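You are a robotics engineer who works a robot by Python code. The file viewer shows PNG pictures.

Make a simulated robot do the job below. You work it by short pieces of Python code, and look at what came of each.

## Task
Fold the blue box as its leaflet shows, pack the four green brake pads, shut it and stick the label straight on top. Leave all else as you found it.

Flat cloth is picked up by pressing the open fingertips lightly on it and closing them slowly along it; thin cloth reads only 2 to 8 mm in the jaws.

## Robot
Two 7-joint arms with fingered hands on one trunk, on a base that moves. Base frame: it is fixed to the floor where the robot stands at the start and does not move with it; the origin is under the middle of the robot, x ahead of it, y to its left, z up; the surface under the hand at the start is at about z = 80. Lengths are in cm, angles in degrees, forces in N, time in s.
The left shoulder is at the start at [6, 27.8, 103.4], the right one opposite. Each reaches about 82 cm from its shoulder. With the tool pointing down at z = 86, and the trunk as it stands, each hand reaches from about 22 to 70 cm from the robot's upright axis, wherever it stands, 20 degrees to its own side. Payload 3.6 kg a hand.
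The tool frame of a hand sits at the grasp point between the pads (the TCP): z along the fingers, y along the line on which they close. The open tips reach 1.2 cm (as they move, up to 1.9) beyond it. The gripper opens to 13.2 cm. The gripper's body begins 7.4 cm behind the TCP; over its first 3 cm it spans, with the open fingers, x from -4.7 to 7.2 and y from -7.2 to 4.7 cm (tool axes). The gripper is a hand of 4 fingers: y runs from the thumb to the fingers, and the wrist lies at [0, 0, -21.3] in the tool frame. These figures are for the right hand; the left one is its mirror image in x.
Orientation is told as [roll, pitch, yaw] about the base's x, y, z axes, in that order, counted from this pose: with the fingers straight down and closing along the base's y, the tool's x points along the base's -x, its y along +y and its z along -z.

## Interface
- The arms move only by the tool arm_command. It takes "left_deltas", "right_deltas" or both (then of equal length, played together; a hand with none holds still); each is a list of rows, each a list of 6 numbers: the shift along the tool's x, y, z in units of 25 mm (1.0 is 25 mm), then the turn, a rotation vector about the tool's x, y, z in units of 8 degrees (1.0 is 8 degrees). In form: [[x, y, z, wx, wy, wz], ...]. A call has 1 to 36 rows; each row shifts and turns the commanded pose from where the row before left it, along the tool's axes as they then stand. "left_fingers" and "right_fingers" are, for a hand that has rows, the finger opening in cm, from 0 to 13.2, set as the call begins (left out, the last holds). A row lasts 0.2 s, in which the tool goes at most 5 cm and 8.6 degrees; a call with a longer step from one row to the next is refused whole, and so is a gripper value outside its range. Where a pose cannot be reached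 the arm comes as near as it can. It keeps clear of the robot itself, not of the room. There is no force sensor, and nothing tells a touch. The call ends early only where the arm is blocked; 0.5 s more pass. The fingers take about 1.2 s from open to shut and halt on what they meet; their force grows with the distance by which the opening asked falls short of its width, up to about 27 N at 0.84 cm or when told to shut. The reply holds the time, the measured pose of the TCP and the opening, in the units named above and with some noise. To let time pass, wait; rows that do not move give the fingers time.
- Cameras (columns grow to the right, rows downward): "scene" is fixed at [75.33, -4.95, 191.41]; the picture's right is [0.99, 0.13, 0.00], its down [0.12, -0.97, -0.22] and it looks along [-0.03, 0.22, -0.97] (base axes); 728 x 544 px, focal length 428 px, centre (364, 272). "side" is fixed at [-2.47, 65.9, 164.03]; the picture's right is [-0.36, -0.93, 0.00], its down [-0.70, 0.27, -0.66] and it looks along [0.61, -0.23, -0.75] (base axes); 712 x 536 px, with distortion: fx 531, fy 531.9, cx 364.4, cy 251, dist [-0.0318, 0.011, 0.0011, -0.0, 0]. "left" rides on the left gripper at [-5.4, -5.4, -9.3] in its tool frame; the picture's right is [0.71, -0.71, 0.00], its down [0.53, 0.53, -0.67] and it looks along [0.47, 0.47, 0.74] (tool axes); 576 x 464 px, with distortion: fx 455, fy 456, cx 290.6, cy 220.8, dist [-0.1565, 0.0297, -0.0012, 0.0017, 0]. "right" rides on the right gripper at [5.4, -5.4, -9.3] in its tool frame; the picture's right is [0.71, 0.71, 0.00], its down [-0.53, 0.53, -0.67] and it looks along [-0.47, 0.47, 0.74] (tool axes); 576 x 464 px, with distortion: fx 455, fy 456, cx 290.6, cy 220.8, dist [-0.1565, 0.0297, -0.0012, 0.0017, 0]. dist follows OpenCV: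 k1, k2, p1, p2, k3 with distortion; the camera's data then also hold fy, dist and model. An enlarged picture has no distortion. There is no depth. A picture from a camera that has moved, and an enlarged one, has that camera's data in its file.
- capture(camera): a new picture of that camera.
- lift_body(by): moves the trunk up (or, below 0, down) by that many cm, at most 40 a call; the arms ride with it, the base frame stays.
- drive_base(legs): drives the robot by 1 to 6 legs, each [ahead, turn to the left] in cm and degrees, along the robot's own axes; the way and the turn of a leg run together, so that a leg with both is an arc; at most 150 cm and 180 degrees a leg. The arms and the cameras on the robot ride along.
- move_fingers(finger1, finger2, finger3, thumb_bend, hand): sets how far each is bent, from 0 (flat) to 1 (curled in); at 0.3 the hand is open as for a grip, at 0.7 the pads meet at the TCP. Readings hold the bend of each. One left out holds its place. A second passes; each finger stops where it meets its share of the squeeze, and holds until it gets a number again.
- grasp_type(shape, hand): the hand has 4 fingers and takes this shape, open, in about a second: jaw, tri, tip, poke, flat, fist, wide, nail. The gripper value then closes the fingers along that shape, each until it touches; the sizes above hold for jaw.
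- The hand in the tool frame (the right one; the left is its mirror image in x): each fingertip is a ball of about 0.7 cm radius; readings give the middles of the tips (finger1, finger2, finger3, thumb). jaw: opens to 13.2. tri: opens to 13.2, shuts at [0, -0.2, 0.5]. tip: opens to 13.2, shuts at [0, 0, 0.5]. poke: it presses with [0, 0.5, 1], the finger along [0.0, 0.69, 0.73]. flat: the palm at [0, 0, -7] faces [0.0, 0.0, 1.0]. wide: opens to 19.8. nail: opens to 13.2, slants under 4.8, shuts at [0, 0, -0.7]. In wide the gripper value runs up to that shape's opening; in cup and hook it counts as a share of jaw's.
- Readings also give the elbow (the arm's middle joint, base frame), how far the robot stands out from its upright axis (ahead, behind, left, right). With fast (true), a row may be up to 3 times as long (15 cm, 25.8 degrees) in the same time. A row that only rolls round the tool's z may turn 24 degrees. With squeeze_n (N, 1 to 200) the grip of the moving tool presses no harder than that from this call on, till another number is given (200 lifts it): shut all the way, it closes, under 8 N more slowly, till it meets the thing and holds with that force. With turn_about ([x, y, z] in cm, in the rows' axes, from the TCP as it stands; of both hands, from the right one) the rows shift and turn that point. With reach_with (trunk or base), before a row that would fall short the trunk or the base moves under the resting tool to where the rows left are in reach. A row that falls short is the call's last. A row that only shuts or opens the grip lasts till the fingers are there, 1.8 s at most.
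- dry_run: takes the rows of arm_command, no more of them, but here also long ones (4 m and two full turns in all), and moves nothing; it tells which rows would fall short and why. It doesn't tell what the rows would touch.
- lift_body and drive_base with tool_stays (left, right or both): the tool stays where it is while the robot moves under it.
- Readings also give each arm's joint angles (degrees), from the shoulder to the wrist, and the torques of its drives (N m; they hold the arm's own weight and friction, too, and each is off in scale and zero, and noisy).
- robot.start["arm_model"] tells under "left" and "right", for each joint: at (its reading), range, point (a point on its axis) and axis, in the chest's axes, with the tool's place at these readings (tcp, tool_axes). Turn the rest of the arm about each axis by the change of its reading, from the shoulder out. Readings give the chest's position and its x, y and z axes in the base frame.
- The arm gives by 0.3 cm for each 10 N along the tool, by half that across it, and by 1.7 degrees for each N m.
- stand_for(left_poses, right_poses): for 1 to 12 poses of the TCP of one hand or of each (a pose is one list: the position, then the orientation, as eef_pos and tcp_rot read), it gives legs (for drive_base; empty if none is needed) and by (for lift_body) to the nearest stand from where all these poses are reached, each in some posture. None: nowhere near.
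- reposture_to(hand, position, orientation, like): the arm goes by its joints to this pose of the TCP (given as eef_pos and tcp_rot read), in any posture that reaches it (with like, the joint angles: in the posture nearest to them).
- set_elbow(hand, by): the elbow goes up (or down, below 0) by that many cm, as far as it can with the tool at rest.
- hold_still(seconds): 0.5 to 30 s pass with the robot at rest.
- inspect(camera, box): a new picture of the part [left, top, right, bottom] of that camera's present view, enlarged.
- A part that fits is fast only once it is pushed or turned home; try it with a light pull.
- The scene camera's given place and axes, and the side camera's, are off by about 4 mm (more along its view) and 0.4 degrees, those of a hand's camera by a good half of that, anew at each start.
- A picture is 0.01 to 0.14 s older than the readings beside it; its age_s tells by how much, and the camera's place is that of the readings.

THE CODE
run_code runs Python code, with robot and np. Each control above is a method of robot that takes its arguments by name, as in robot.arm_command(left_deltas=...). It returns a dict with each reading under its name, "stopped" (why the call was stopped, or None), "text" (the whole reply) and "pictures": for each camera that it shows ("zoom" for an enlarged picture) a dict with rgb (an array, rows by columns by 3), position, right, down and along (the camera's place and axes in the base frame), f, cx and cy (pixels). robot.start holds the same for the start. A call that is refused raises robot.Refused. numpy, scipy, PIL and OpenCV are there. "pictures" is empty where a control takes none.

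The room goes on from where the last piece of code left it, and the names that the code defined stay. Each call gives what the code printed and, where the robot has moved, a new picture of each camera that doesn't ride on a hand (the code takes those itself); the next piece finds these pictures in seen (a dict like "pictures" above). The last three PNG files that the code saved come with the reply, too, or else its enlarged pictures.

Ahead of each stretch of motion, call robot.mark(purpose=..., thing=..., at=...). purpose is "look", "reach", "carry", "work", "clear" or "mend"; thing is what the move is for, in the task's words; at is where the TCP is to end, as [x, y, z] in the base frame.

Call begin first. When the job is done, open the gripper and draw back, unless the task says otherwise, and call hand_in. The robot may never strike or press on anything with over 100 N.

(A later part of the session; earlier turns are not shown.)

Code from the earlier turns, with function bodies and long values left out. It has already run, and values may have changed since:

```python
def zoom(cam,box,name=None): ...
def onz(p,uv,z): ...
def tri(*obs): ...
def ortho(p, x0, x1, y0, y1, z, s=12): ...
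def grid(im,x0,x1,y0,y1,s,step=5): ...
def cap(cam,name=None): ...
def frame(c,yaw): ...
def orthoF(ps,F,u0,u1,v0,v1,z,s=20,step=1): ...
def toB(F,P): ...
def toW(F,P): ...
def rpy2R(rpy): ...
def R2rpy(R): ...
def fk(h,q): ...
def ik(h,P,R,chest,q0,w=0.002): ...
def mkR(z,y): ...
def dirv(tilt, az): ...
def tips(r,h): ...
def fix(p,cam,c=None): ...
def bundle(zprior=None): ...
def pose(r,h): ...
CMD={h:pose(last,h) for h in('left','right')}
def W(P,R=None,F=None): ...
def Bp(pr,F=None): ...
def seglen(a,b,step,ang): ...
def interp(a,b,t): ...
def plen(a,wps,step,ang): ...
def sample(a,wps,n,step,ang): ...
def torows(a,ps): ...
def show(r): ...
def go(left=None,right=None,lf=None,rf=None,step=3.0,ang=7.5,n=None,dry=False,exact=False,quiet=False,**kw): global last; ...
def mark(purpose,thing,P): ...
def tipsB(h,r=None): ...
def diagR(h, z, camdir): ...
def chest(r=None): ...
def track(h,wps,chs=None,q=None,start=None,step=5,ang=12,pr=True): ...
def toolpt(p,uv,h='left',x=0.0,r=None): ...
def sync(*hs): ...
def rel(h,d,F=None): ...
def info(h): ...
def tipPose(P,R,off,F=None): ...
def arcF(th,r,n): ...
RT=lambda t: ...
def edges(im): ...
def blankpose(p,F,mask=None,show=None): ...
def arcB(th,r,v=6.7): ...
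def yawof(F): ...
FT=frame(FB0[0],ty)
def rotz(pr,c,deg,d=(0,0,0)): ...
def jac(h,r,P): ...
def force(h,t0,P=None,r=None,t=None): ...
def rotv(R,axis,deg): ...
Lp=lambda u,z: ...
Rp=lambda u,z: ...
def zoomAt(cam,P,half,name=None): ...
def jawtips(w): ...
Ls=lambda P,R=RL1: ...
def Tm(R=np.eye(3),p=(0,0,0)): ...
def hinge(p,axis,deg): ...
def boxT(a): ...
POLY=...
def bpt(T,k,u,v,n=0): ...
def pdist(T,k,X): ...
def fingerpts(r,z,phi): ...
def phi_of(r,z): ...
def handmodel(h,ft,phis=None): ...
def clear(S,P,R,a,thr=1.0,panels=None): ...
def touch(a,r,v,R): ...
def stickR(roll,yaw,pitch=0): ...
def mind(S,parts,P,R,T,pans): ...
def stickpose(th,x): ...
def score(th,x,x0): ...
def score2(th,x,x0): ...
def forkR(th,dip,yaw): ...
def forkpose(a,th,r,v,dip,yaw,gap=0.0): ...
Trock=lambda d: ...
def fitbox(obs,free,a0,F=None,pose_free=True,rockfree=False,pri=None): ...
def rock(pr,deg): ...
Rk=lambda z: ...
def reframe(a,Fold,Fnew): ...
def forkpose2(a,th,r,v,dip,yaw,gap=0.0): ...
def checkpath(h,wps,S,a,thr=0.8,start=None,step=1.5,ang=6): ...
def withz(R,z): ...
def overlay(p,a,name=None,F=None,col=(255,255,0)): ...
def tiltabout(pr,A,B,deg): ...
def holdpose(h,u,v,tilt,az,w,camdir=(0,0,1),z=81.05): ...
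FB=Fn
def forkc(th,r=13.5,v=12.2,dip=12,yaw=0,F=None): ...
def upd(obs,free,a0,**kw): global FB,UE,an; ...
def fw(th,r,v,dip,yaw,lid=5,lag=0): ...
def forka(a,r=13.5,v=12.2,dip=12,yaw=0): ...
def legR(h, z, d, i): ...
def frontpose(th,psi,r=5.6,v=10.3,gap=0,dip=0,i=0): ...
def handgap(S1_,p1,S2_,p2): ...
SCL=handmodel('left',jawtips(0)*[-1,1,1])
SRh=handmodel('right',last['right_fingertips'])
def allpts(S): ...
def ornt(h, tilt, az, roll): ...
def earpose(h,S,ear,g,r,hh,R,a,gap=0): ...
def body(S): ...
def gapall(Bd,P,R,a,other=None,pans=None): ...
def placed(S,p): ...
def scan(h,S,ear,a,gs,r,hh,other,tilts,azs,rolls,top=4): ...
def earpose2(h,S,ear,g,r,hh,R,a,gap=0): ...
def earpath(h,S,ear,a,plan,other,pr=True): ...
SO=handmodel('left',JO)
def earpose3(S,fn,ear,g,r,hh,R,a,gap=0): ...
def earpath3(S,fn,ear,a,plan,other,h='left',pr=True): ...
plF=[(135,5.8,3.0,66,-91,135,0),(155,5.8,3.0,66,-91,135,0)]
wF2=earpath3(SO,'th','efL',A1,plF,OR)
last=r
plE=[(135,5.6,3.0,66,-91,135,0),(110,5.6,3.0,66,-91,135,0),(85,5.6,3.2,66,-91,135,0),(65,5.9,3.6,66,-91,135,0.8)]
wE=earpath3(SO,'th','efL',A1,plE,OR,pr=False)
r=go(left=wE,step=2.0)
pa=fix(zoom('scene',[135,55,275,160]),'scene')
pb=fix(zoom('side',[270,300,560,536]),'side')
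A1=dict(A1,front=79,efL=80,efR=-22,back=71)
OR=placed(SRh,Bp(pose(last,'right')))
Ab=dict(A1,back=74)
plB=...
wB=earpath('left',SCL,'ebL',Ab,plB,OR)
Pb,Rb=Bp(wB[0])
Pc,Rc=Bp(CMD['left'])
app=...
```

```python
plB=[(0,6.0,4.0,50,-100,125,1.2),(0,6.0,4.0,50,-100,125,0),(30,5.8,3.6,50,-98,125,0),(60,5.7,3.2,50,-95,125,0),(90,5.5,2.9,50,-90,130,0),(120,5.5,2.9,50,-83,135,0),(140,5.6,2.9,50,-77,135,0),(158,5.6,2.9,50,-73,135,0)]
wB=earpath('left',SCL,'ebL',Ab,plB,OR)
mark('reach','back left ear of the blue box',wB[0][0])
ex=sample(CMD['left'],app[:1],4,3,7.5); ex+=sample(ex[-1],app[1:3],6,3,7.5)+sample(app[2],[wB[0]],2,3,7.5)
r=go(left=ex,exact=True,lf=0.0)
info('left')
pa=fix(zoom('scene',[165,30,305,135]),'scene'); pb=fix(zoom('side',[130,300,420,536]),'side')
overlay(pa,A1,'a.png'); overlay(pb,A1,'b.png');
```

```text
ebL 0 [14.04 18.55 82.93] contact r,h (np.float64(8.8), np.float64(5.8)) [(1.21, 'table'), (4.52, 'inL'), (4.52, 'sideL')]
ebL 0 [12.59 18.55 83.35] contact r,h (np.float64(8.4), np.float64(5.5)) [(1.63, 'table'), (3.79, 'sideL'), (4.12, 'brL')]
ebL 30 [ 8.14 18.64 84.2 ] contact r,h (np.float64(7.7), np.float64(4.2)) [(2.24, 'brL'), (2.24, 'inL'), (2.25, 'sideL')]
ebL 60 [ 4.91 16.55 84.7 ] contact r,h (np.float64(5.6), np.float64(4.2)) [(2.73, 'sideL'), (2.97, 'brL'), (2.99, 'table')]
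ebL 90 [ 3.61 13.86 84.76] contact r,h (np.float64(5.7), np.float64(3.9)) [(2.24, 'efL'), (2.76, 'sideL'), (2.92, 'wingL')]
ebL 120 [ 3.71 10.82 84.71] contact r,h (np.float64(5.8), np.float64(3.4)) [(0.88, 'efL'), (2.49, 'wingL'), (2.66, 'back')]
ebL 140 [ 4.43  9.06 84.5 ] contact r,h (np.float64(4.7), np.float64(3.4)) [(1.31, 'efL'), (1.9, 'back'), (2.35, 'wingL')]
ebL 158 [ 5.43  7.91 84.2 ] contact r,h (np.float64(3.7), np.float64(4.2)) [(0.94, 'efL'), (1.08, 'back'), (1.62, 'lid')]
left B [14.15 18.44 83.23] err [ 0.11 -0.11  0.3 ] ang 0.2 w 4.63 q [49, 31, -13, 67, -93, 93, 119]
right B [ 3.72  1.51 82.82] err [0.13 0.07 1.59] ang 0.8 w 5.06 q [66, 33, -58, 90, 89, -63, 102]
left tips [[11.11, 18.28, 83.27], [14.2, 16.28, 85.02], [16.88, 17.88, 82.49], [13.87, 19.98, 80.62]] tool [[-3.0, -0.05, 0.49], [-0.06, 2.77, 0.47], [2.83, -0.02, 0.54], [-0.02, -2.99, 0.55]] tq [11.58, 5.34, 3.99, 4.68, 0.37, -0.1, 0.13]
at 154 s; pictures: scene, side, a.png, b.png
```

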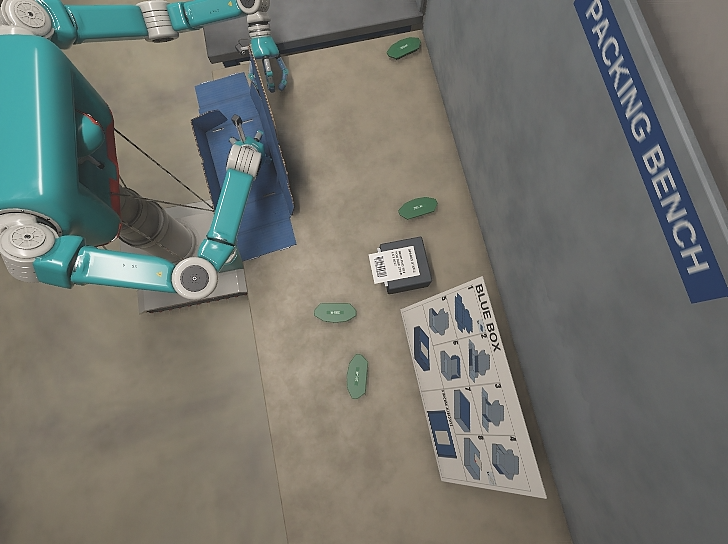

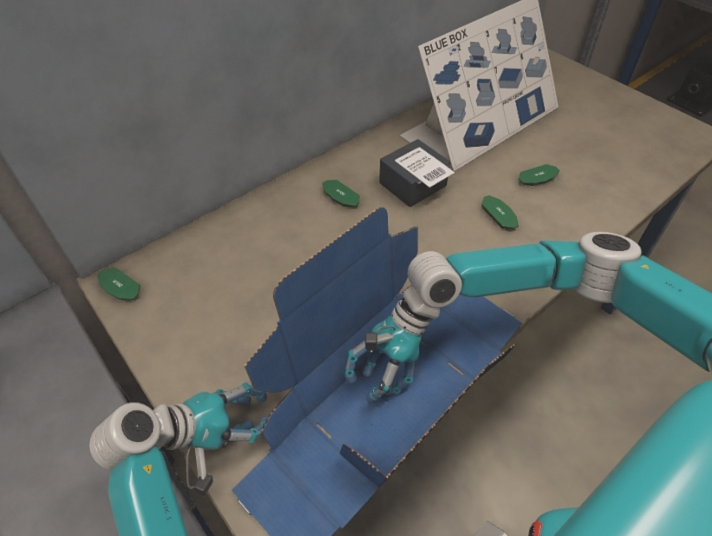

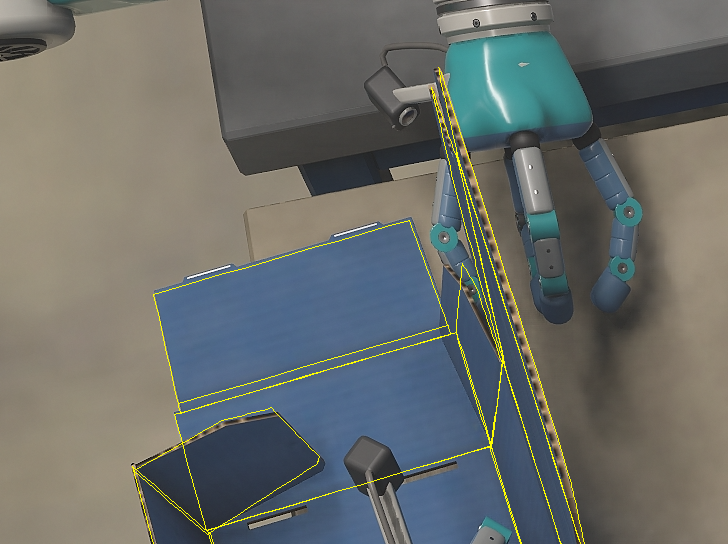

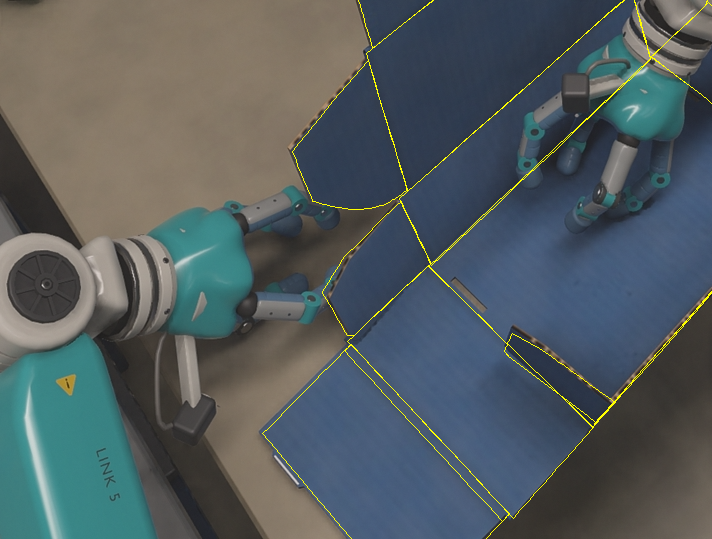

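```python
print(last['text'])
tgt=rel('left',(0.5,0,0.7))
mark('reach','back left ear of the blue box',tgt[0])
r=go(left=[tgt],n=3,lf=0.4)
print(r['time']); info('left'); print(r['left_bend'])
```

```text
time: 153.6
left_eef_pos: [38.32, 69.9, 83.23]
left_tcp_rot: [49.5, -7.6, -157.9]
left_gripper_width: 4.63
left_shape: jaw
left_bend: [0.56, 0.57, 0.57, 0.56]
left_fingertips: [[-3.0, -0.05, 0.49], [-0.06, 2.77, 0.47], [2.83, -0.02, 0.54], [-0.02, -2.99, 0.55]]
left_joint angles: [48.7, 31.1, -12.7, 67.1, -93.2, 93.3, 119.1]
left_joint torques: [11.58, 5.34, 3.99, 4.68, 0.37, -0.1, 0.13]
left_elbow: [5.78, 81.46, 91.08]
right_eef_pos: [36.19, 50.13, 82.82]
right_tcp_rot: [-28.6, 26.5, -119.2]
right_gripper_width: 5.06
right_shape: jaw
right_bend: [0.55, 0.55, 0.55, 0.54]
right_fingertips: [[3.21, 0.02, 0.48], [0.02, 3.26, 0.52], [-3.17, -0.01, 0.52], [-0.02, -3.2, 0.43]]
right_joint angles: [66.2, 32.8, -58.0, 90.0, 89.2, -62.9, 101.5]
right_joint torques: [2.01, 4.1, -7.06, 0.35, -0.98, -2.45, -0.06]
right_elbow: [34.57, 9.74, 97.86]
left joints allow a turn about the tool's z of: [290.0, -50.0]
trunk travel left (down, up): [-34.9, 32.7]
robot x, y, heading: [-8.51, 34.12, 18.5]
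stands out: [61.9, 26.0, 47.1, 43.9]
chest position: [-7.27, 34.45, 107.23]
chest axes: [[0.9462, 0.3175, -0.063], [-0.3182, 0.948, -0.0002], [0.0597, 0.0202, 0.998]]
left B [14.57 18.37 83.83] err [ 0.03 -0.17  0.2 ] ang 0.1 w 0.71 q [50, 31, -13, 66, -93, 94, 119]
right B [ 3.71  1.53 82.81] err [0.13 0.09 1.58] ang 0.7 w 5.13 q [66, 33, -58, 90, 89, -63, 101]
155.0
left tips [[13.41, 17.99, 83.54], [14.47, 17.29, 84.16], [15.47, 17.79, 83.3], [14.42, 18.77, 82.69]] tool [[-1.09, -0.04, 0.63], [-0.08, 0.95, 0.62], [0.99, 0.04, 0.66], [-0.02, -1.13, 0.45]] tq [12.43, 5.87, 4.59, 5.07, 0.39, -0.11, 0.09]
[0.68, 0.68, 0.68, 0.67]
at 155 s; pictures: scene, side
```

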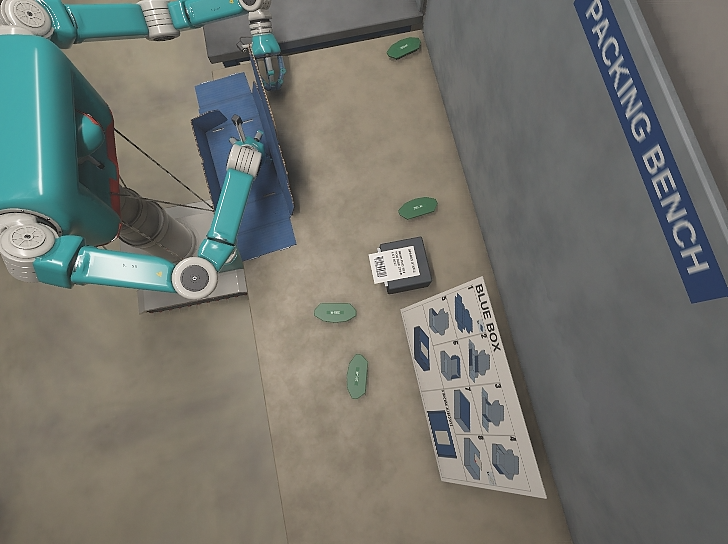

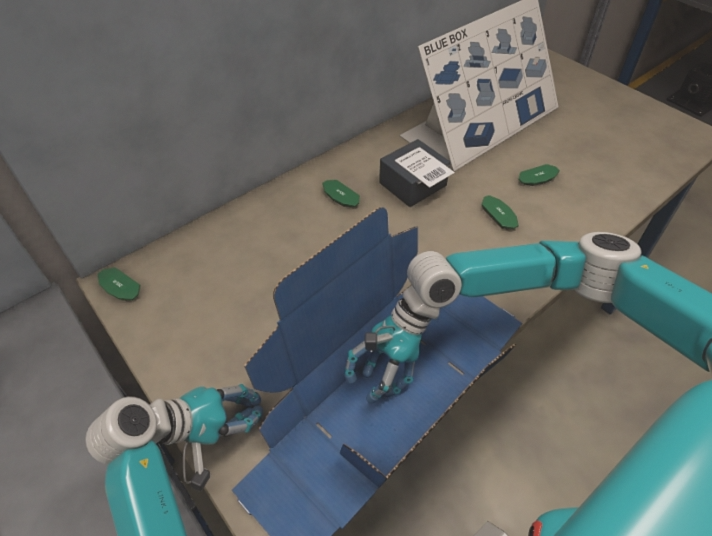

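```python
SCL=handmodel('left',jawtips(0.7)*[-1,1,1]); SCR=handmodel('right',jawtips(0.7))
wB=earpath('left',SCL,'ebL',Ab,plB,OR,pr=False)
mark('work','back left ear of the blue box',wB[-1][0])
r=go(left=wB[1:],step=1.4,ang=6)
info('left')
pa=fix(zoom('scene',[165,60,305,165]),'scene'); pb=fix(zoom('side',[180,300,470,536]),'side')
overlay(pa,dict(Ab,ebL=158),'a.png'); overlay(pb,dict(Ab,ebL=158),'b.png');
```

```text
left B [ 5.33  7.81 84.5 ] err [ 0.07 -0.17  0.25] ang 0.3 w 0.4 q [33, 23, -19, 111, -123, 79, 160]
right B [ 3.72  1.51 82.83] err [0.13 0.07 1.6 ] ang 0.7 w 5.1 q [66, 33, -58, 90, 89, -63, 102]
left tips [[4.56, 7.14, 84.15], [5.58, 6.9, 84.87], [6.41, 7.67, 84.13], [5.31, 8.03, 83.52]] tool [[-0.93, 0.01, 0.55], [-0.02, 0.89, 0.49], [0.99, 0.01, 0.58], [0.05, -0.89, 0.47]] tq [9.58, 3.16, 4.35, 4.29, 0.19, -0.4, 0.06]
at 158 s; pictures: scene, side, a.png, b.png
```

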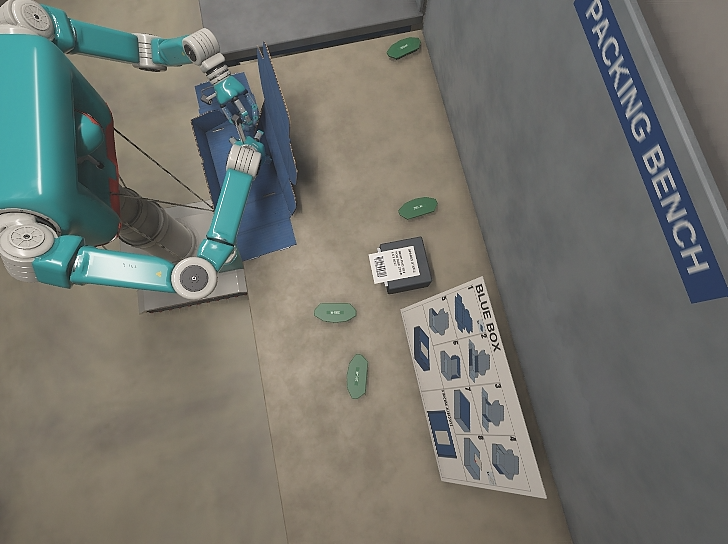

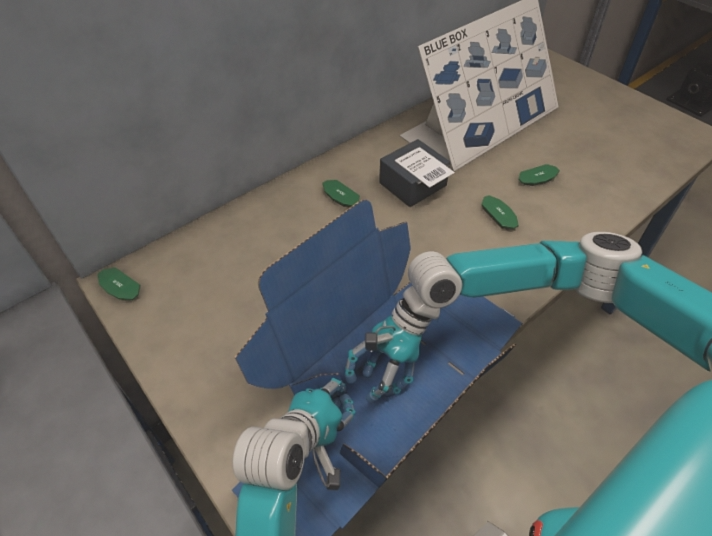

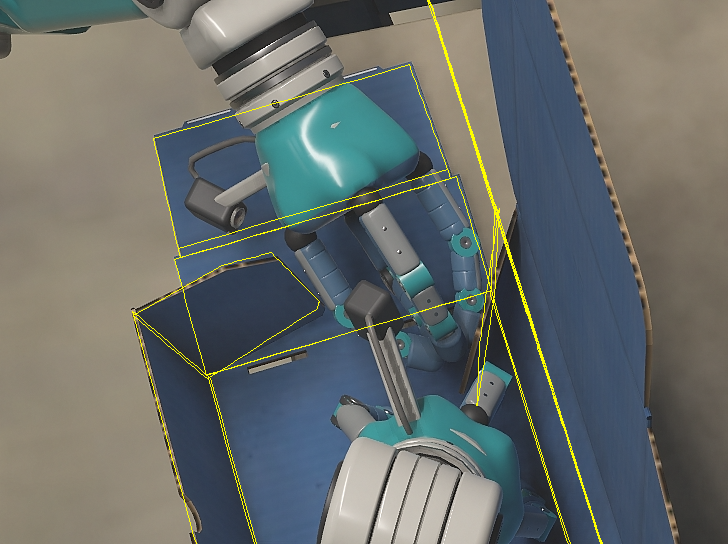

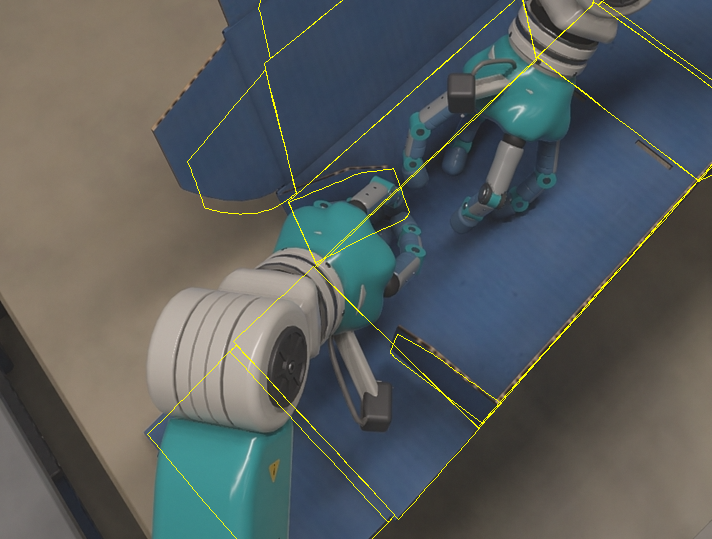

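```python
obs=[(pa,'ebL',15.35,12.17,(517,212)),(pb,'wingL',28.35,17.9,(152,130)),(pb,'ebL',13.8,19.8,(388,168)),(pa,'ebL',13.8,19.8,(463,392)),(pb,'wingL',30.75,11.43,(226,47))]
Fn,a_,x_=fitbox(obs,['back','lid','ebL'],dict(A1,back=63,ebL=148),pose_free=False)
wE=[]
for g,bw,az in((146,76,-78),(130,83,-86),(112,88,-92),(92,90,-95),(72,90,-96)):
    wE+=earpath('left',SCL,'ebL',dict(A1,back=bw),[(g,5.4,3.2,50,az,135,0)],OR)
```

```text
pose [-0.   -0.01 -0.  ] rock 0.0 {'back': np.float64(74.0), 'lid': np.float64(-1.0), 'ebL': np.float64(156.9)} res [0.99 0.29 0.46 2.39 0.48]
ebL 146 [ 4.59  8.95 84.6 ] contact r,h (np.float64(4.3), np.float64(3.7)) [(1.09, 'back'), (1.45, 'efL'), (1.52, 'wingL')]
ebL 130 [ 3.42 10.21 84.25] contact r,h (np.float64(4.2), np.float64(3.6)) [(0.35, 'efL'), (0.67, 'wingL'), (1.18, 'back')]
ebL 112 [ 2.68 11.87 83.84] contact r,h (np.float64(5.7), np.float64(4.4)) [(0.19, 'efL'), (0.55, 'wingL'), (1.65, 'sideL')]
ebL 92 [ 2.68 13.87 83.65] contact r,h (np.float64(5.5), np.float64(4.4)) [(0.96, 'wingL'), (1.21, 'efL'), (1.46, 'sideL')]
ebL 72 [ 3.47 15.65 83.65] contact r,h (np.float64(5.3), np.float64(4.4)) [(1.46, 'sideL'), (1.72, 'table'), (1.79, 'brL')]
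at 158 s; pictures: none, as the robot has not moved
```

```python
wE=[]
for g,bw,az in((146,77,-78),(130,82,-86),(112,85,-92),(92,86,-95),(72,86,-96)):
    wE+=earpath('left',SCL,'ebL',dict(A1,back=bw,lid=5),[(g,5.4,3.0,50,az,135,0)],OR,pr=False)
Pe,Re=Bp(wE[-1]); wE.append(W(Pe+[0.3,2.5,1.2],Re))
mark('clear','back left ear of the blue box',wE[-1][0])
r=go(left=wE,step=1.4)
pa=fix(zoom('scene',[165,60,305,165]),'scene'); pb=fix(zoom('side',[180,300,470,536]),'side')
overlay(pa,dict(Ab,ebL=76),'a.png'); overlay(pb,dict(Ab,ebL=76),'b.png');
```

```text
left B [ 4.13 18.27 85.15] err [0.13 0.09 0.18] ang 0.1 w 0.4 q [32, 35, -9, 102, -93, 91, 130]
right B [ 3.72  1.51 82.83] err [0.13 0.07 1.6 ] ang 0.7 w 5.1 q [66, 33, -58, 90, 89, -63, 102]
at 161 s; pictures: scene, side, a.png, b.png
```

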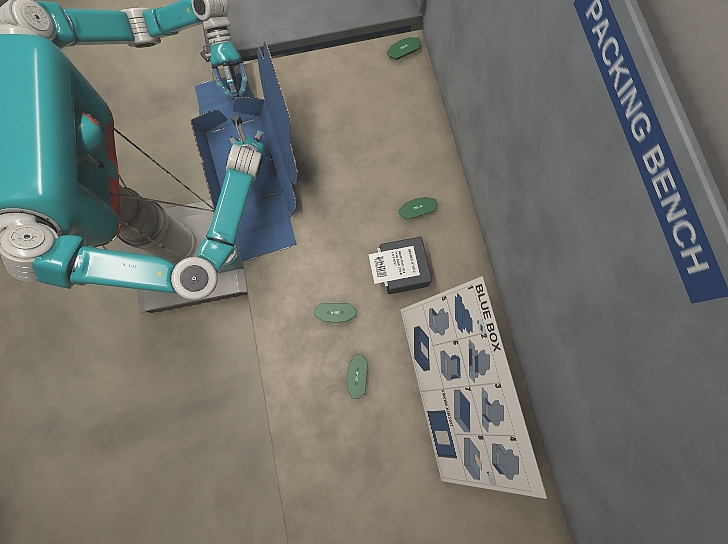

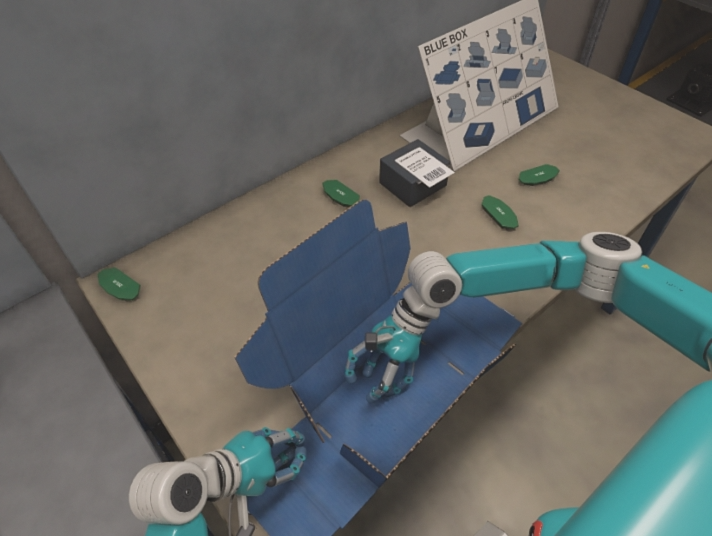

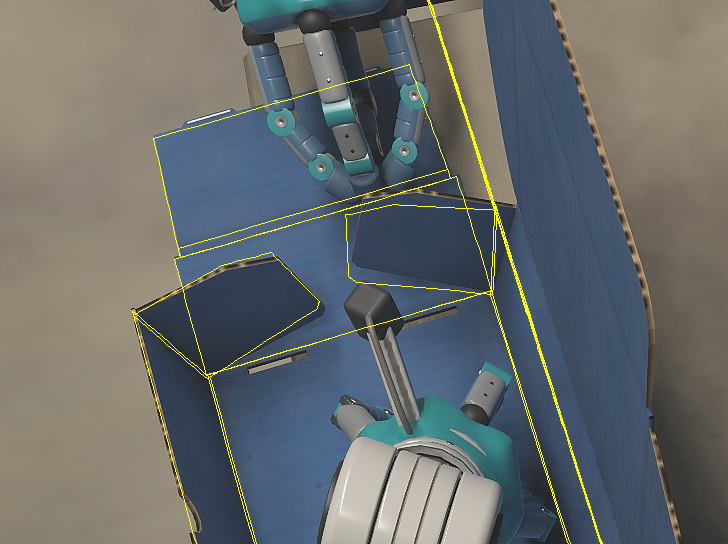

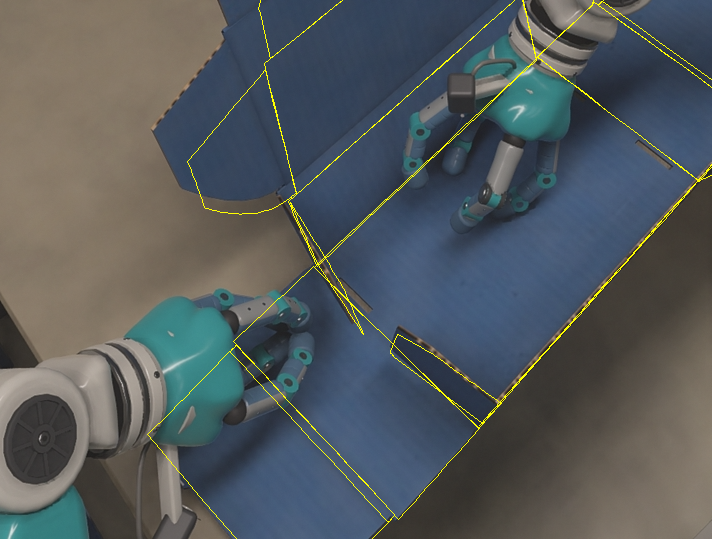

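```python
obs=[(pa,'ebL',15.35,12.17,(515,206)),(pa,'ebL',13.8,19.8,(363,193)),(pa,'ebL',8.75,19.8,(351,262)),(pb,'wingL',28.35,17.9,(152,130)),(pb,'wingL',30.75,11.43,(226,47)),(pa,'efL',-15.35,12.17,(133,311)),(pa,'efL',-13.8,19.8,(272,257)),(pb,'efL',-13.8,19.8,(398,328))]
Fn,a_,x_=fitbox(obs,['back','lid','ebL','front','efL'],dict(A1,back=66,ebL=75,lid=7),pose_free=False)
A1={k:v for k,v in a_.items() if k!='T'}
WS=8.2; JS=jawtips(WS)*[-1,1,1]; SS=handmodel('left',JS)
def sidepose(sg,h,th1,sm,s,phi,uc,dz=0,yaw=0,J=None,a=None,gap=0,roll=180):
    # sg=+1 left wall; leading pair of the fork on the inner wall, s from its crease
    n='L' if sg>0 else 'R'; a=dict(a or A1); a['side'+n]=th1; a['in'+n]=sm; T=boxT(a)
    if th1>70:
        for e in('ef','eb'): a[e+n]=max(a.get(e+n,0),min(th1,90))
    c=bpt(T,'in'+n,0,sg*(20.55+s),-0.85-gap); R=ornt(h,90-phi,-90*sg+yaw*sg,roll); Wd=J@R.T
    up=ornt(h,90-phi,-90*sg+yaw*sg,0)@np.array([1 if h=='right' else -1,-1,0]); lead=np.argsort(-(Wd@up))[:2]; i=lead[np.argmax(Wd[lead,0])]
    P=np.array([uc,c[1]-Wd[i,1],c[2]-Wd[i,2]+dz]); return P,R,a
planS=[(0,0,4.8,-3,-9.3,8,1.8),(0,0,4.8,-3,-9.2,8,0),(12,6,4.8,5,-9.0,7,0),(24,15,4.8,15,-8.8,4,0),(36,26,4.8,27,-8.0,0,0),(50,41,4.8,42,-5,-2,0),(65,60,4.8,55,-1.8,-1,0),(73,74,4.8,61,-0.3,0,0),(80,88,4.8,67,0.3,0,0),(86,104,5.0,75,0.3,0,0),(90,118,5.6,84,0.3,0,0)]
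PH2,RH2,_,CH2=holdpose('right',0.9,-2.0,38,78,5)
OR2=placed(SRh,(PH2,RH2)); print('holder',PH2,CH2,gapall(allpts(SRh),PH2,RH2,dict(A1,back=90)))
wS=[]
for th1,sm,s,phi,uc,yaw,gap in planS:
    P,R,a=sidepose(1,'left',th1,sm,s,phi,uc,0,yaw,JS,None,gap); d=gapall(allpts(SS),P,R,a,OR2)
    print(th1,sm,P,'tips',np.round(P+JS@R.T,1).tolist(),sorted([(round(float(v),2),k) for k,v in d.items()])[:4]); wS.append(W(P,R))
q=track('left',wS)
```

```text
pose [0.   0.01 0.  ] rock -0.0 {'back': np.float64(65.6), 'lid': np.float64(11.6), 'ebL': np.float64(74.2), 'front': np.float64(79.5), 'efL': np.float64(82.2)} res [0.15 0.14 0.14 0.22 0.4  0.17 0.11 0.14]
holder [ 1.2  -0.57 82.83] [[ 3.1  -2.47 81.05]
 [-1.3  -1.53 81.05]] {'base': np.float64(0.041179632804323796), 'front': np.float64(4.070851660172913), 'back': np.float64(2.1654942869554743), 'lid': np.float64(1.3582954499659117), 'tuck': np.float64(1.8160726131220883), 'ebL': np.float64(11.053668032885163), 'efL': np.float64(10.415304141486182), 'wingL': np.float64(10.467427932991228), 'sideL': np.float64(10.313997435055652), 'brL': np.float64(17.580481744072177), 'inL': np.float64(18.168305436296656), 'ebR': np.float64(5.297896190940641), 'efR': np.float64(6.4555809897577925), 'wingR': np.float64(1.0884257936794555), 'sideR': np.float64(5.872417548601411), 'brR': np.float64(11.892987787160504), 'inR': np.float64(12.398563120539047), 'table': np.float64(0.30117963280432036)}
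0 0 [-9.3  25.2  74.08] tips [[-12.6, 24.1, 70.7], [-12.6, 24.4, 77.5], [-5.9, 25.4, 77.5], [-5.9, 25.0, 70.7]] [(-14.14, 'table'), (1.47, 'inL'), (4.63, 'brL'), (5.17, 'sideL')]
0 0 [-9.2  25.2  75.88] tips [[-12.5, 24.1, 72.5], [-12.5, 24.4, 79.3], [-5.8, 25.4, 79.3], [-5.8, 25.0, 72.5]] [(-12.34, 'table'), (-0.3, 'inL'), (4.02, 'brL'), (4.62, 'sideL')]
12 6 [-9.   25.57 79.2 ] tips [[-12.3, 25.0, 75.8], [-12.3, 24.4, 82.5], [-5.5, 25.2, 82.5], [-5.6, 25.8, 75.8]] [(-6.1, 'table'), (-0.03, 'inL'), (4.02, 'brL'), (4.62, 'sideL')]
24 15 [-8.8  25.19 82.73] tips [[-12.2, 25.3, 79.3], [-12.1, 23.6, 85.9], [-5.3, 24.1, 85.9], [-5.5, 25.8, 79.3]] [(-1.58, 'table'), (-0.0, 'inL'), (4.02, 'brL'), (4.62, 'sideL')]
36 26 [-8.   23.89 86.06] tips [[-11.4, 25.0, 82.8], [-11.4, 21.9, 88.8], [-4.6, 21.9, 88.8], [-4.6, 25.0, 82.8]] [(-0.23, 'table'), (-0.0, 'inL'), (4.02, 'brL'), (4.62, 'sideL')]
50 41 [-5.   20.98 89.1 ] tips [[-8.3, 23.0, 86.3], [-8.5, 18.5, 91.3], [-1.7, 18.2, 91.3], [-1.6, 22.7, 86.3]] [(-0.0, 'inL'), (4.02, 'brL'), (4.62, 'sideL'), (5.53, 'table')]
65 60 [-1.8  16.61 90.44] tips [[-5.1, 19.1, 88.1], [-5.2, 13.6, 92.0], [1.5, 13.5, 92.0], [1.6, 19.0, 88.1]] [(-0.0, 'inL'), (2.67, 'brL'), (2.76, 'sideL'), (3.46, 'efL')]
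73 74 [-0.3  14.05 90.02] tips [[-3.7, 16.8, 87.9], [-3.7, 10.9, 91.2], [3.1, 10.9, 91.2], [3.1, 16.8, 87.9]] [(-0.0, 'inL'), (1.38, 'brL'), (1.38, 'sideL'), (1.71, 'ebL')]
80 88 [ 0.3  12.18 89.01] tips [[-3.1, 15.1, 87.2], [-3.1, 8.9, 89.9], [3.7, 8.9, 89.9], [3.7, 15.1, 87.2]] [(-0.0, 'inL'), (0.55, 'brL'), (0.55, 'sideL'), (0.82, 'ebL')]
86 104 [ 0.3  10.82 87.62] tips [[-3.1, 14.0, 86.3], [-3.1, 7.4, 88.0], [3.7, 7.4, 88.0], [3.7, 14.0, 86.3]] [(0.0, 'inL'), (0.26, 'sideL'), (0.48, 'ebL'), (0.51, 'efL')]
90 118 [ 0.3   9.98 86.23] tips [[-3.1, 13.3, 85.4], [-3.1, 6.6, 86.1], [3.7, 6.6, 86.1], [3.7, 13.3, 85.4]] [(0.0, 'inL'), (0.02, 'sideL'), (0.27, 'ebL'), (0.27, 'efL')]
left [-9.3  25.2  74.08] q [-10.  14.  11.  97. -70.  87.  42.] err 0.0 elbow [-41.  43.  77.] wrist [-12.  46.  73.]
left [-9.2  25.2  75.88] q [-10.  15.  12. 100. -70.  87.  45.] err 0.0 elbow [-41.  43.  77.] wrist [-12.  46.  75.]
left [-9.   25.57 79.2 ] q [-10.  20.  12. 111. -74.  84.  57.] err 0.0 elbow [-40.  46.  78.] wrist [-12.  47.  81.]
left [-8.8  25.19 82.73] q [ -6.  26.  12. 120. -79.  84.  70.] err 0.0 elbow [-38.  49.  79.] wrist [-10.  46.  88.]
left [-8.   23.89 86.06] q [  3.  34.   9. 126. -84.  87.  85.] err 0.0 elbow [-32.  51.  82.] wrist [-8. 43. 96.]
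left [-5.   20.98 89.1 ] q [ 22.  39.  -1. 127. -91.  94. 102.] err 0.0 elbow [-22.  51.  85.] wrist [ -4.  37. 103.]
left [-1.8  16.61 90.44] q [  39.   37.  -14.  121. -100.  101.  114.] err 0.0 elbow [-14.  47.  89.] wrist [ -2.  29. 108.]
left [-0.3  14.05 90.02] q [  46.   34.  -20.  117. -104.  103.  118.] err 0.0 elbow [-11.  44.  91.] wrist [ -0.  24. 109.]
left [ 0.3  12.18 89.01] q [  51.   32.  -26.  113. -108.  106.  120.] err 0.0 elbow [-10.  42.  92.] wrist [  0.  20. 109.]
left [ 0.3  10.82 87.62] q [  56.   29.  -32.  109. -111.  110.  122.] err 0.0 elbow [-8. 39. 93.] wrist [  0.  16. 108.]
left [ 0.3   9.98 86.23] q [  60.   25.  -39.  104. -114.  114.  124.] err 0.0 elbow [-7. 37. 94.] wrist [  0.  12. 107.]
at 161 s; pictures: none, as the robot has not moved
```

```python
def tabd(Xb):
    Y=toB(FT,toW(FB,Xb))
    def bx(u0,v0,v1,z1):
        d=np.stack([u0-Y[:,0],np.maximum(v0-Y[:,1],Y[:,1]-v1),Y[:,2]-z1],1)
        return np.linalg.norm(np.maximum(d,0),axis=1)+np.minimum(d.max(1),0)
    return np.minimum(bx(-21.6,-200,28.6,80.0),bx(-22.2,31.5,200,81.3))
def gapall(Bd,P,R,a,other=None,pans=None):
    T=boxT(a); X=Bd[:,:3]@R.T+P
    d={k:(pdist(T,k,X)-Bd[:,3]).min() for k in pans or POLY}
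    d['table']=(tabd(X)-Bd[:,3]).min()
    if other is not None: d['hand']=(np.linalg.norm(X[:,None]-other[None,:,:3],axis=-1)-Bd[:,3:4]-other[:,3][None]).min()
    return d
def low(d,n=3): return sorted([(round(float(v),2),k) for k,v in d.items()])[:n]
def chk(h,wps,Ss,a,other=None,thr=1.0,start=None,step=1.5,ang=6):
    s=start or CMD[h]; N=int(np.ceil(plen(s,wps,step,ang).sum())); worst=(9,)
    for i,p in enumerate(sample(s,wps,N,step,ang)):
        P,R=Bp(p); o=[x for S in Ss for x in low(gapall(allpts(S),P,R,a,other),2)]; o.sort()
        worst=min(worst,o[0])
        if o[0][0]<thr: print(' ',i,'/',N,P,o[:2])
    print(h,'worst',worst)
planS=[(0,0,4.8,-3,-8.8,8,1.4),(0,0,4.8,-3,-8.7,8,0),(12,6,4.8,5,-8.6,7,0),(24,15,4.8,15,-8.4,4,0),(36,26,4.8,27,-7.6,0,0),(50,41,4.8,42,-4.8,-2,0),(65,60,4.8,55,-1.8,-1,0),(73,74,4.8,61,-0.3,0,0),(80,88,4.8,67,0.3,0,0),(86,104,5.0,75,0.3,0,0),(90,118,5.6,84,0.3,0,0)]
wS=[]
for th1,sm,s,phi,uc,yaw,gap in planS:
    P,R,a=sidepose(1,'left',th1,sm,s,phi,uc,0,yaw,JS,None,gap); print(th1,sm,P,low(gapall(allpts(SS),P,R,a,OR2),3)); wS.append(W(P,R))
Ps,Rs=Bp(wS[0]); Pc,Rc=Bp(CMD['left']); Ri=lambda t:interp((Pc,Rc),(Ps,Rs),t)[1]
appL=[W(np.array([-2.5,24,87.5]),Ri(0.3)),W(np.array([-11,27.5,86]),Ri(0.65)),W(np.array([-13.6,27.5,80.5]),Ri(0.88)),W(np.array([-13,26.2,75.2]),Rs),wS[0]]
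chk('left',appL,[SCL,SS],A1,OR2)
q=track('left',appL)
PHn,RHn=Bp(CMD['right']); print(PHn)
up1=W(PHn+[0,0,2.3],RHn); up2=W(PH2+[0,0,0.7],RH2); dn=W(PH2+[0,0,-1.05],RH2)
q=track('right',[up1,up2,dn])
```

```text
0 0 [-8.8  25.2  74.48] [(1.08, 'inL'), (2.73, 'table'), (4.45, 'brL')]
0 0 [-8.7  25.2  75.88] [(-0.3, 'inL'), (2.63, 'table'), (4.02, 'brL')]
12 6 [-8.6  25.57 79.2 ] [(-0.03, 'inL'), (2.67, 'table'), (4.02, 'brL')]
24 15 [-8.4  25.19 82.73] [(-0.0, 'inL'), (2.47, 'table'), (4.02, 'brL')]
36 26 [-7.6  23.89 86.06] [(-0.0, 'inL'), (2.95, 'table'), (4.02, 'brL')]
50 41 [-4.8  20.98 89.1 ] [(-0.0, 'inL'), (4.02, 'brL'), (4.62, 'sideL')]
65 60 [-1.8  16.61 90.44] [(-0.0, 'inL'), (2.67, 'brL'), (2.76, 'sideL')]
73 74 [-0.3  14.05 90.02] [(-0.0, 'inL'), (1.38, 'brL'), (1.38, 'sideL')]
80 88 [ 0.3  12.18 89.01] [(-0.0, 'inL'), (0.55, 'brL'), (0.55, 'sideL')]
86 104 [ 0.3  10.82 87.62] [(0.0, 'inL'), (0.26, 'sideL'), (0.48, 'ebL')]
90 118 [ 0.3   9.98 86.23] [(0.0, 'inL'), (0.02, 'sideL'), (0.27, 'ebL')]
  0 / 23 [ 2.93 19.13 85.39] [(0.35, 'inL'), (0.61, 'table')]
  1 / 23 [ 1.86 20.09 85.8 ] [(0.7, 'inL'), (0.96, 'table')]
  12 / 23 [-11.43  27.5   85.08] [(0.87, 'inL'), (3.6, 'inL')]
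  20 / 23 [-11.67  25.88  74.97] [(0.9, 'inL'), (2.98, 'inL')]
  21 / 23 [-10.23  25.54  74.72] [(0.88, 'inL'), (2.48, 'inL')]
left worst (0.35, 'inL')
left [-2.5 24.  87.5] q [ 12.  36.   7. 119. -85.  87. 117.] err 0.0 elbow [-27.  51.  83.] wrist [-3. 43. 98.]
left [-11.   27.5  86. ] q [-11.  24.  20. 127. -75.  86.  88.] err 0.0 elbow [-40.  48.  79.] wrist [-14.  48.  91.]
left [-13.6  27.5  80.5] q [-17.  14.  19. 117. -72.  90.  61.] err 0.0 elbow [-45.  43.  78.] wrist [-17.  49.  81.]
left [-13.   26.2  75.2] q [-15.  10.  17. 104. -72.  93.  44.] err 0.0 elbow [-44.  41.  77.] wrist [-16.  47.  74.]
left [-8.8  25.2  74.48] q [ -8.  10.  16.  97. -74.  92.  44.] err 0.0 elbow [-40.  41.  77.] wrist [-12.  46.  73.]
[ 3.59  1.44 81.23]
right [ 3.59  1.44 83.53] q [ 67.  33. -58.  90.  90. -64. 102.] err 0.0 elbow [-15. -34.  98.] wrist [  3. -12. 100.]
right [ 1.2  -0.57 83.53] q [ 63.  39. -57. 103.  81. -61. 118.] err 0.0 elbow [-17. -38.  97.] wrist [ -2. -13. 100.]
right [ 1.2  -0.57 81.78] q [ 61.  38. -58. 102.  80. -60. 117.] err 0.0 elbow [-17. -38.  97.] wrist [ -2. -13.  99.]
at 161 s; pictures: none, as the robot has not moved
```

```python
dn=W(PH2+[0,0,-1.25],RH2)
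appL[1]=W(np.array([-11.6,27.8,86.3]),Ri(0.65))
N=int(np.ceil(plen(CMD['left'],appL,2.8,7.5).sum())); exL=sample(CMD['left'],appL,N,2.8,7.5)
exR=sample(CMD['right'],[up1],3,1,7)+sample(up1,[up2],3,1,7)+sample(up2,[dn],5,1,7); exR+=[dn]*(N-len(exR)); print(N)
mark('reach','left side wall of the blue box',wS[0][0])
r=go(left=exL,right=exR,exact=True,lf=WS)
info('left');info('right')
pa=fix(zoom('scene',[135,30,305,160]),'scene'); pb=fix(zoom('side',[180,300,470,536]),'side')
overlay(pa,A1,'a.png'); overlay(pb,A1,'b.png'); pl=cap('left','l.png')
```

```text
13
left B [-8.81 24.96 74.58] err [-0.01 -0.24  0.1 ] ang 0.1 w 8.12 q [-9, 12, 14, 98, -72, 89, 44]
right B [ 1.33 -0.72 82.59] err [ 0.12 -0.15  1.01] ang 0.7 w 4.95 q [62, 39, -58, 103, 80, -60, 118]
left tips [[-12.02, 23.83, 71.29], [-12.03, 24.1, 77.87], [-5.45, 25.01, 77.93], [-5.39, 24.63, 71.35]] tool [[-4.71, 0.01, 0.49], [-0.03, 4.65, 0.56], [4.71, 0.0, 0.59], [0.05, -4.67, 0.64]] tq [2.87, 3.89, 1.93, 5.8, 0.56, 0.08, 0.04]
right tips [[3.98, 0.83, 83.63], [3.02, -2.42, 81.05], [-0.81, -1.52, 81.14], [-0.48, 1.75, 83.61]] tool [[3.21, 0.02, 0.48], [0.0, 2.82, 0.42], [-2.68, -0.06, 0.36], [-0.02, -3.2, 0.43]] tq [4.93, 2.67, -2.89, 2.08, -0.01, -1.21, -0.1]
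at 165 s; pictures: scene, side, a.png, b.png, l.png
```

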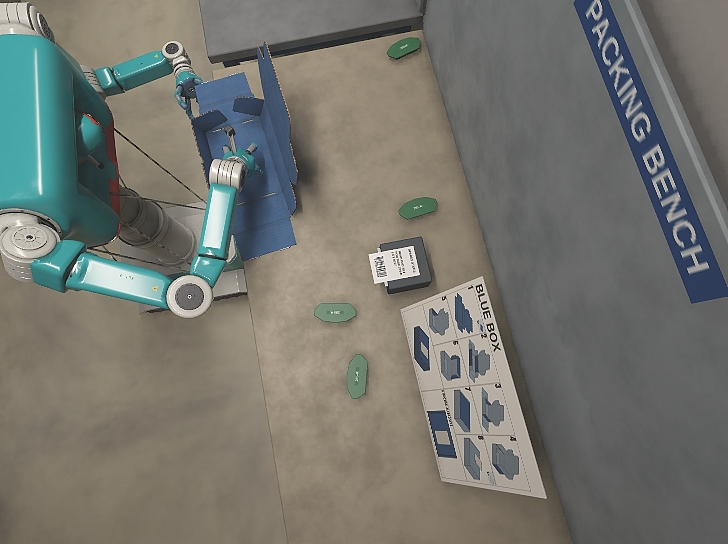

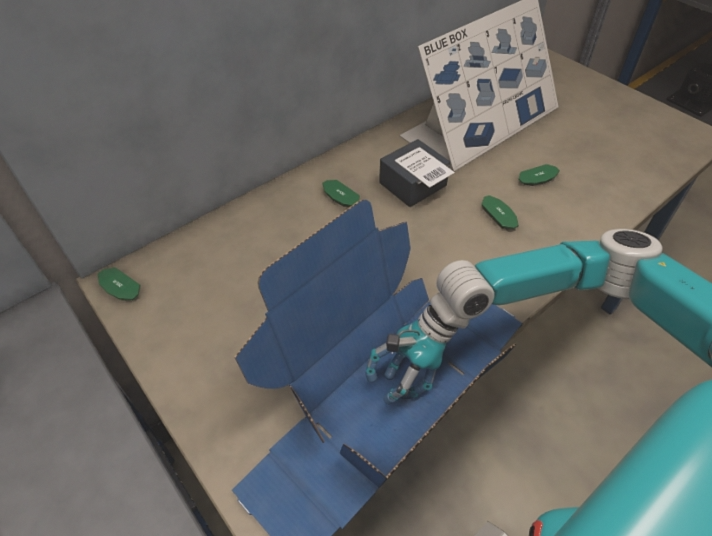

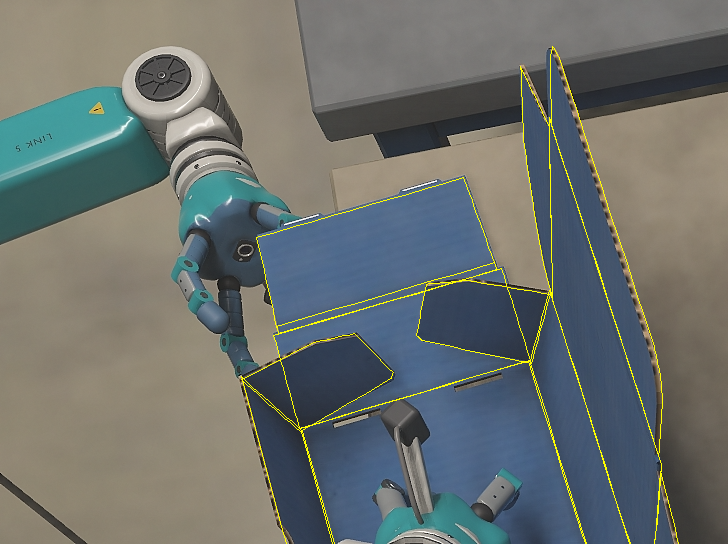

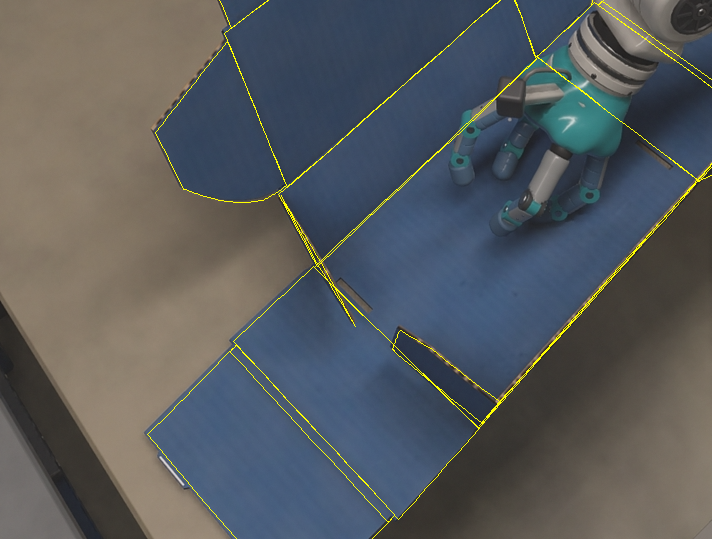

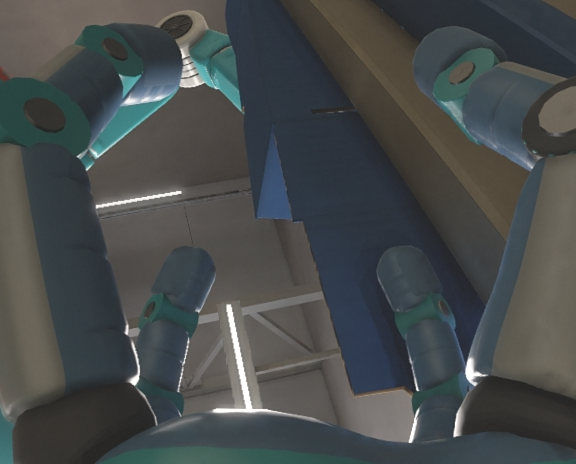

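```python
mark('work','left side wall of the blue box',wS[4][0])
N=12; exL=sample(CMD['left'],wS[1:5],N,1.3,6); d2=rel('right',(0,0,-0.35)); exR=[d2]*N
r=go(left=exL,right=exR,exact=True)
info('left');info('right')
a=dict(A1,sideL=36,inL=26)
pa=fix(zoom('scene',[150,30,305,150]),'scene'); pb=fix(zoom('side',[180,340,420,536]),'side')
overlay(pa,a,'a.png'); overlay(pb,a,'b.png'); pl=fix(cap('left'),'left'); overlay(pl,a,'l.png');
```

```text
left B [-7.61 23.83 86.12] err [-0.01 -0.06  0.06] ang 0.2 w 8.23 q [4, 31, 10, 126, -85, 90, 86]
right B [ 1.3  -0.45 82.87] err [0.1  0.12 1.64] ang 1.0 w 5.14 q [62, 39, -58, 103, 80, -60, 118]
left tips [[-10.95, 24.9, 82.93], [-10.92, 21.86, 88.78], [-4.13, 21.71, 88.95], [-4.27, 24.73, 82.92]] tool [[-4.71, 0.01, 0.49], [-0.03, 4.65, 0.56], [4.93, 0.0, 0.61], [0.05, -4.67, 0.64]] tq [5.19, 5.58, 3.5, 4.13, 0.51, -0.29, -0.01]
right tips [[3.94, 1.11, 83.93], [3.27, -2.41, 81.06], [-1.16, -1.4, 81.04], [-0.53, 2.0, 83.9]] tool [[3.21, 0.02, 0.48], [-0.02, 3.28, 0.5], [-3.17, 0.0, 0.51], [-0.02, -3.2, 0.43]] tq [0.64, 3.92, -7.54, -0.27, -0.45, -2.89, 0.06]
at 168 s; pictures: scene, side, a.png, b.png, l.png
```

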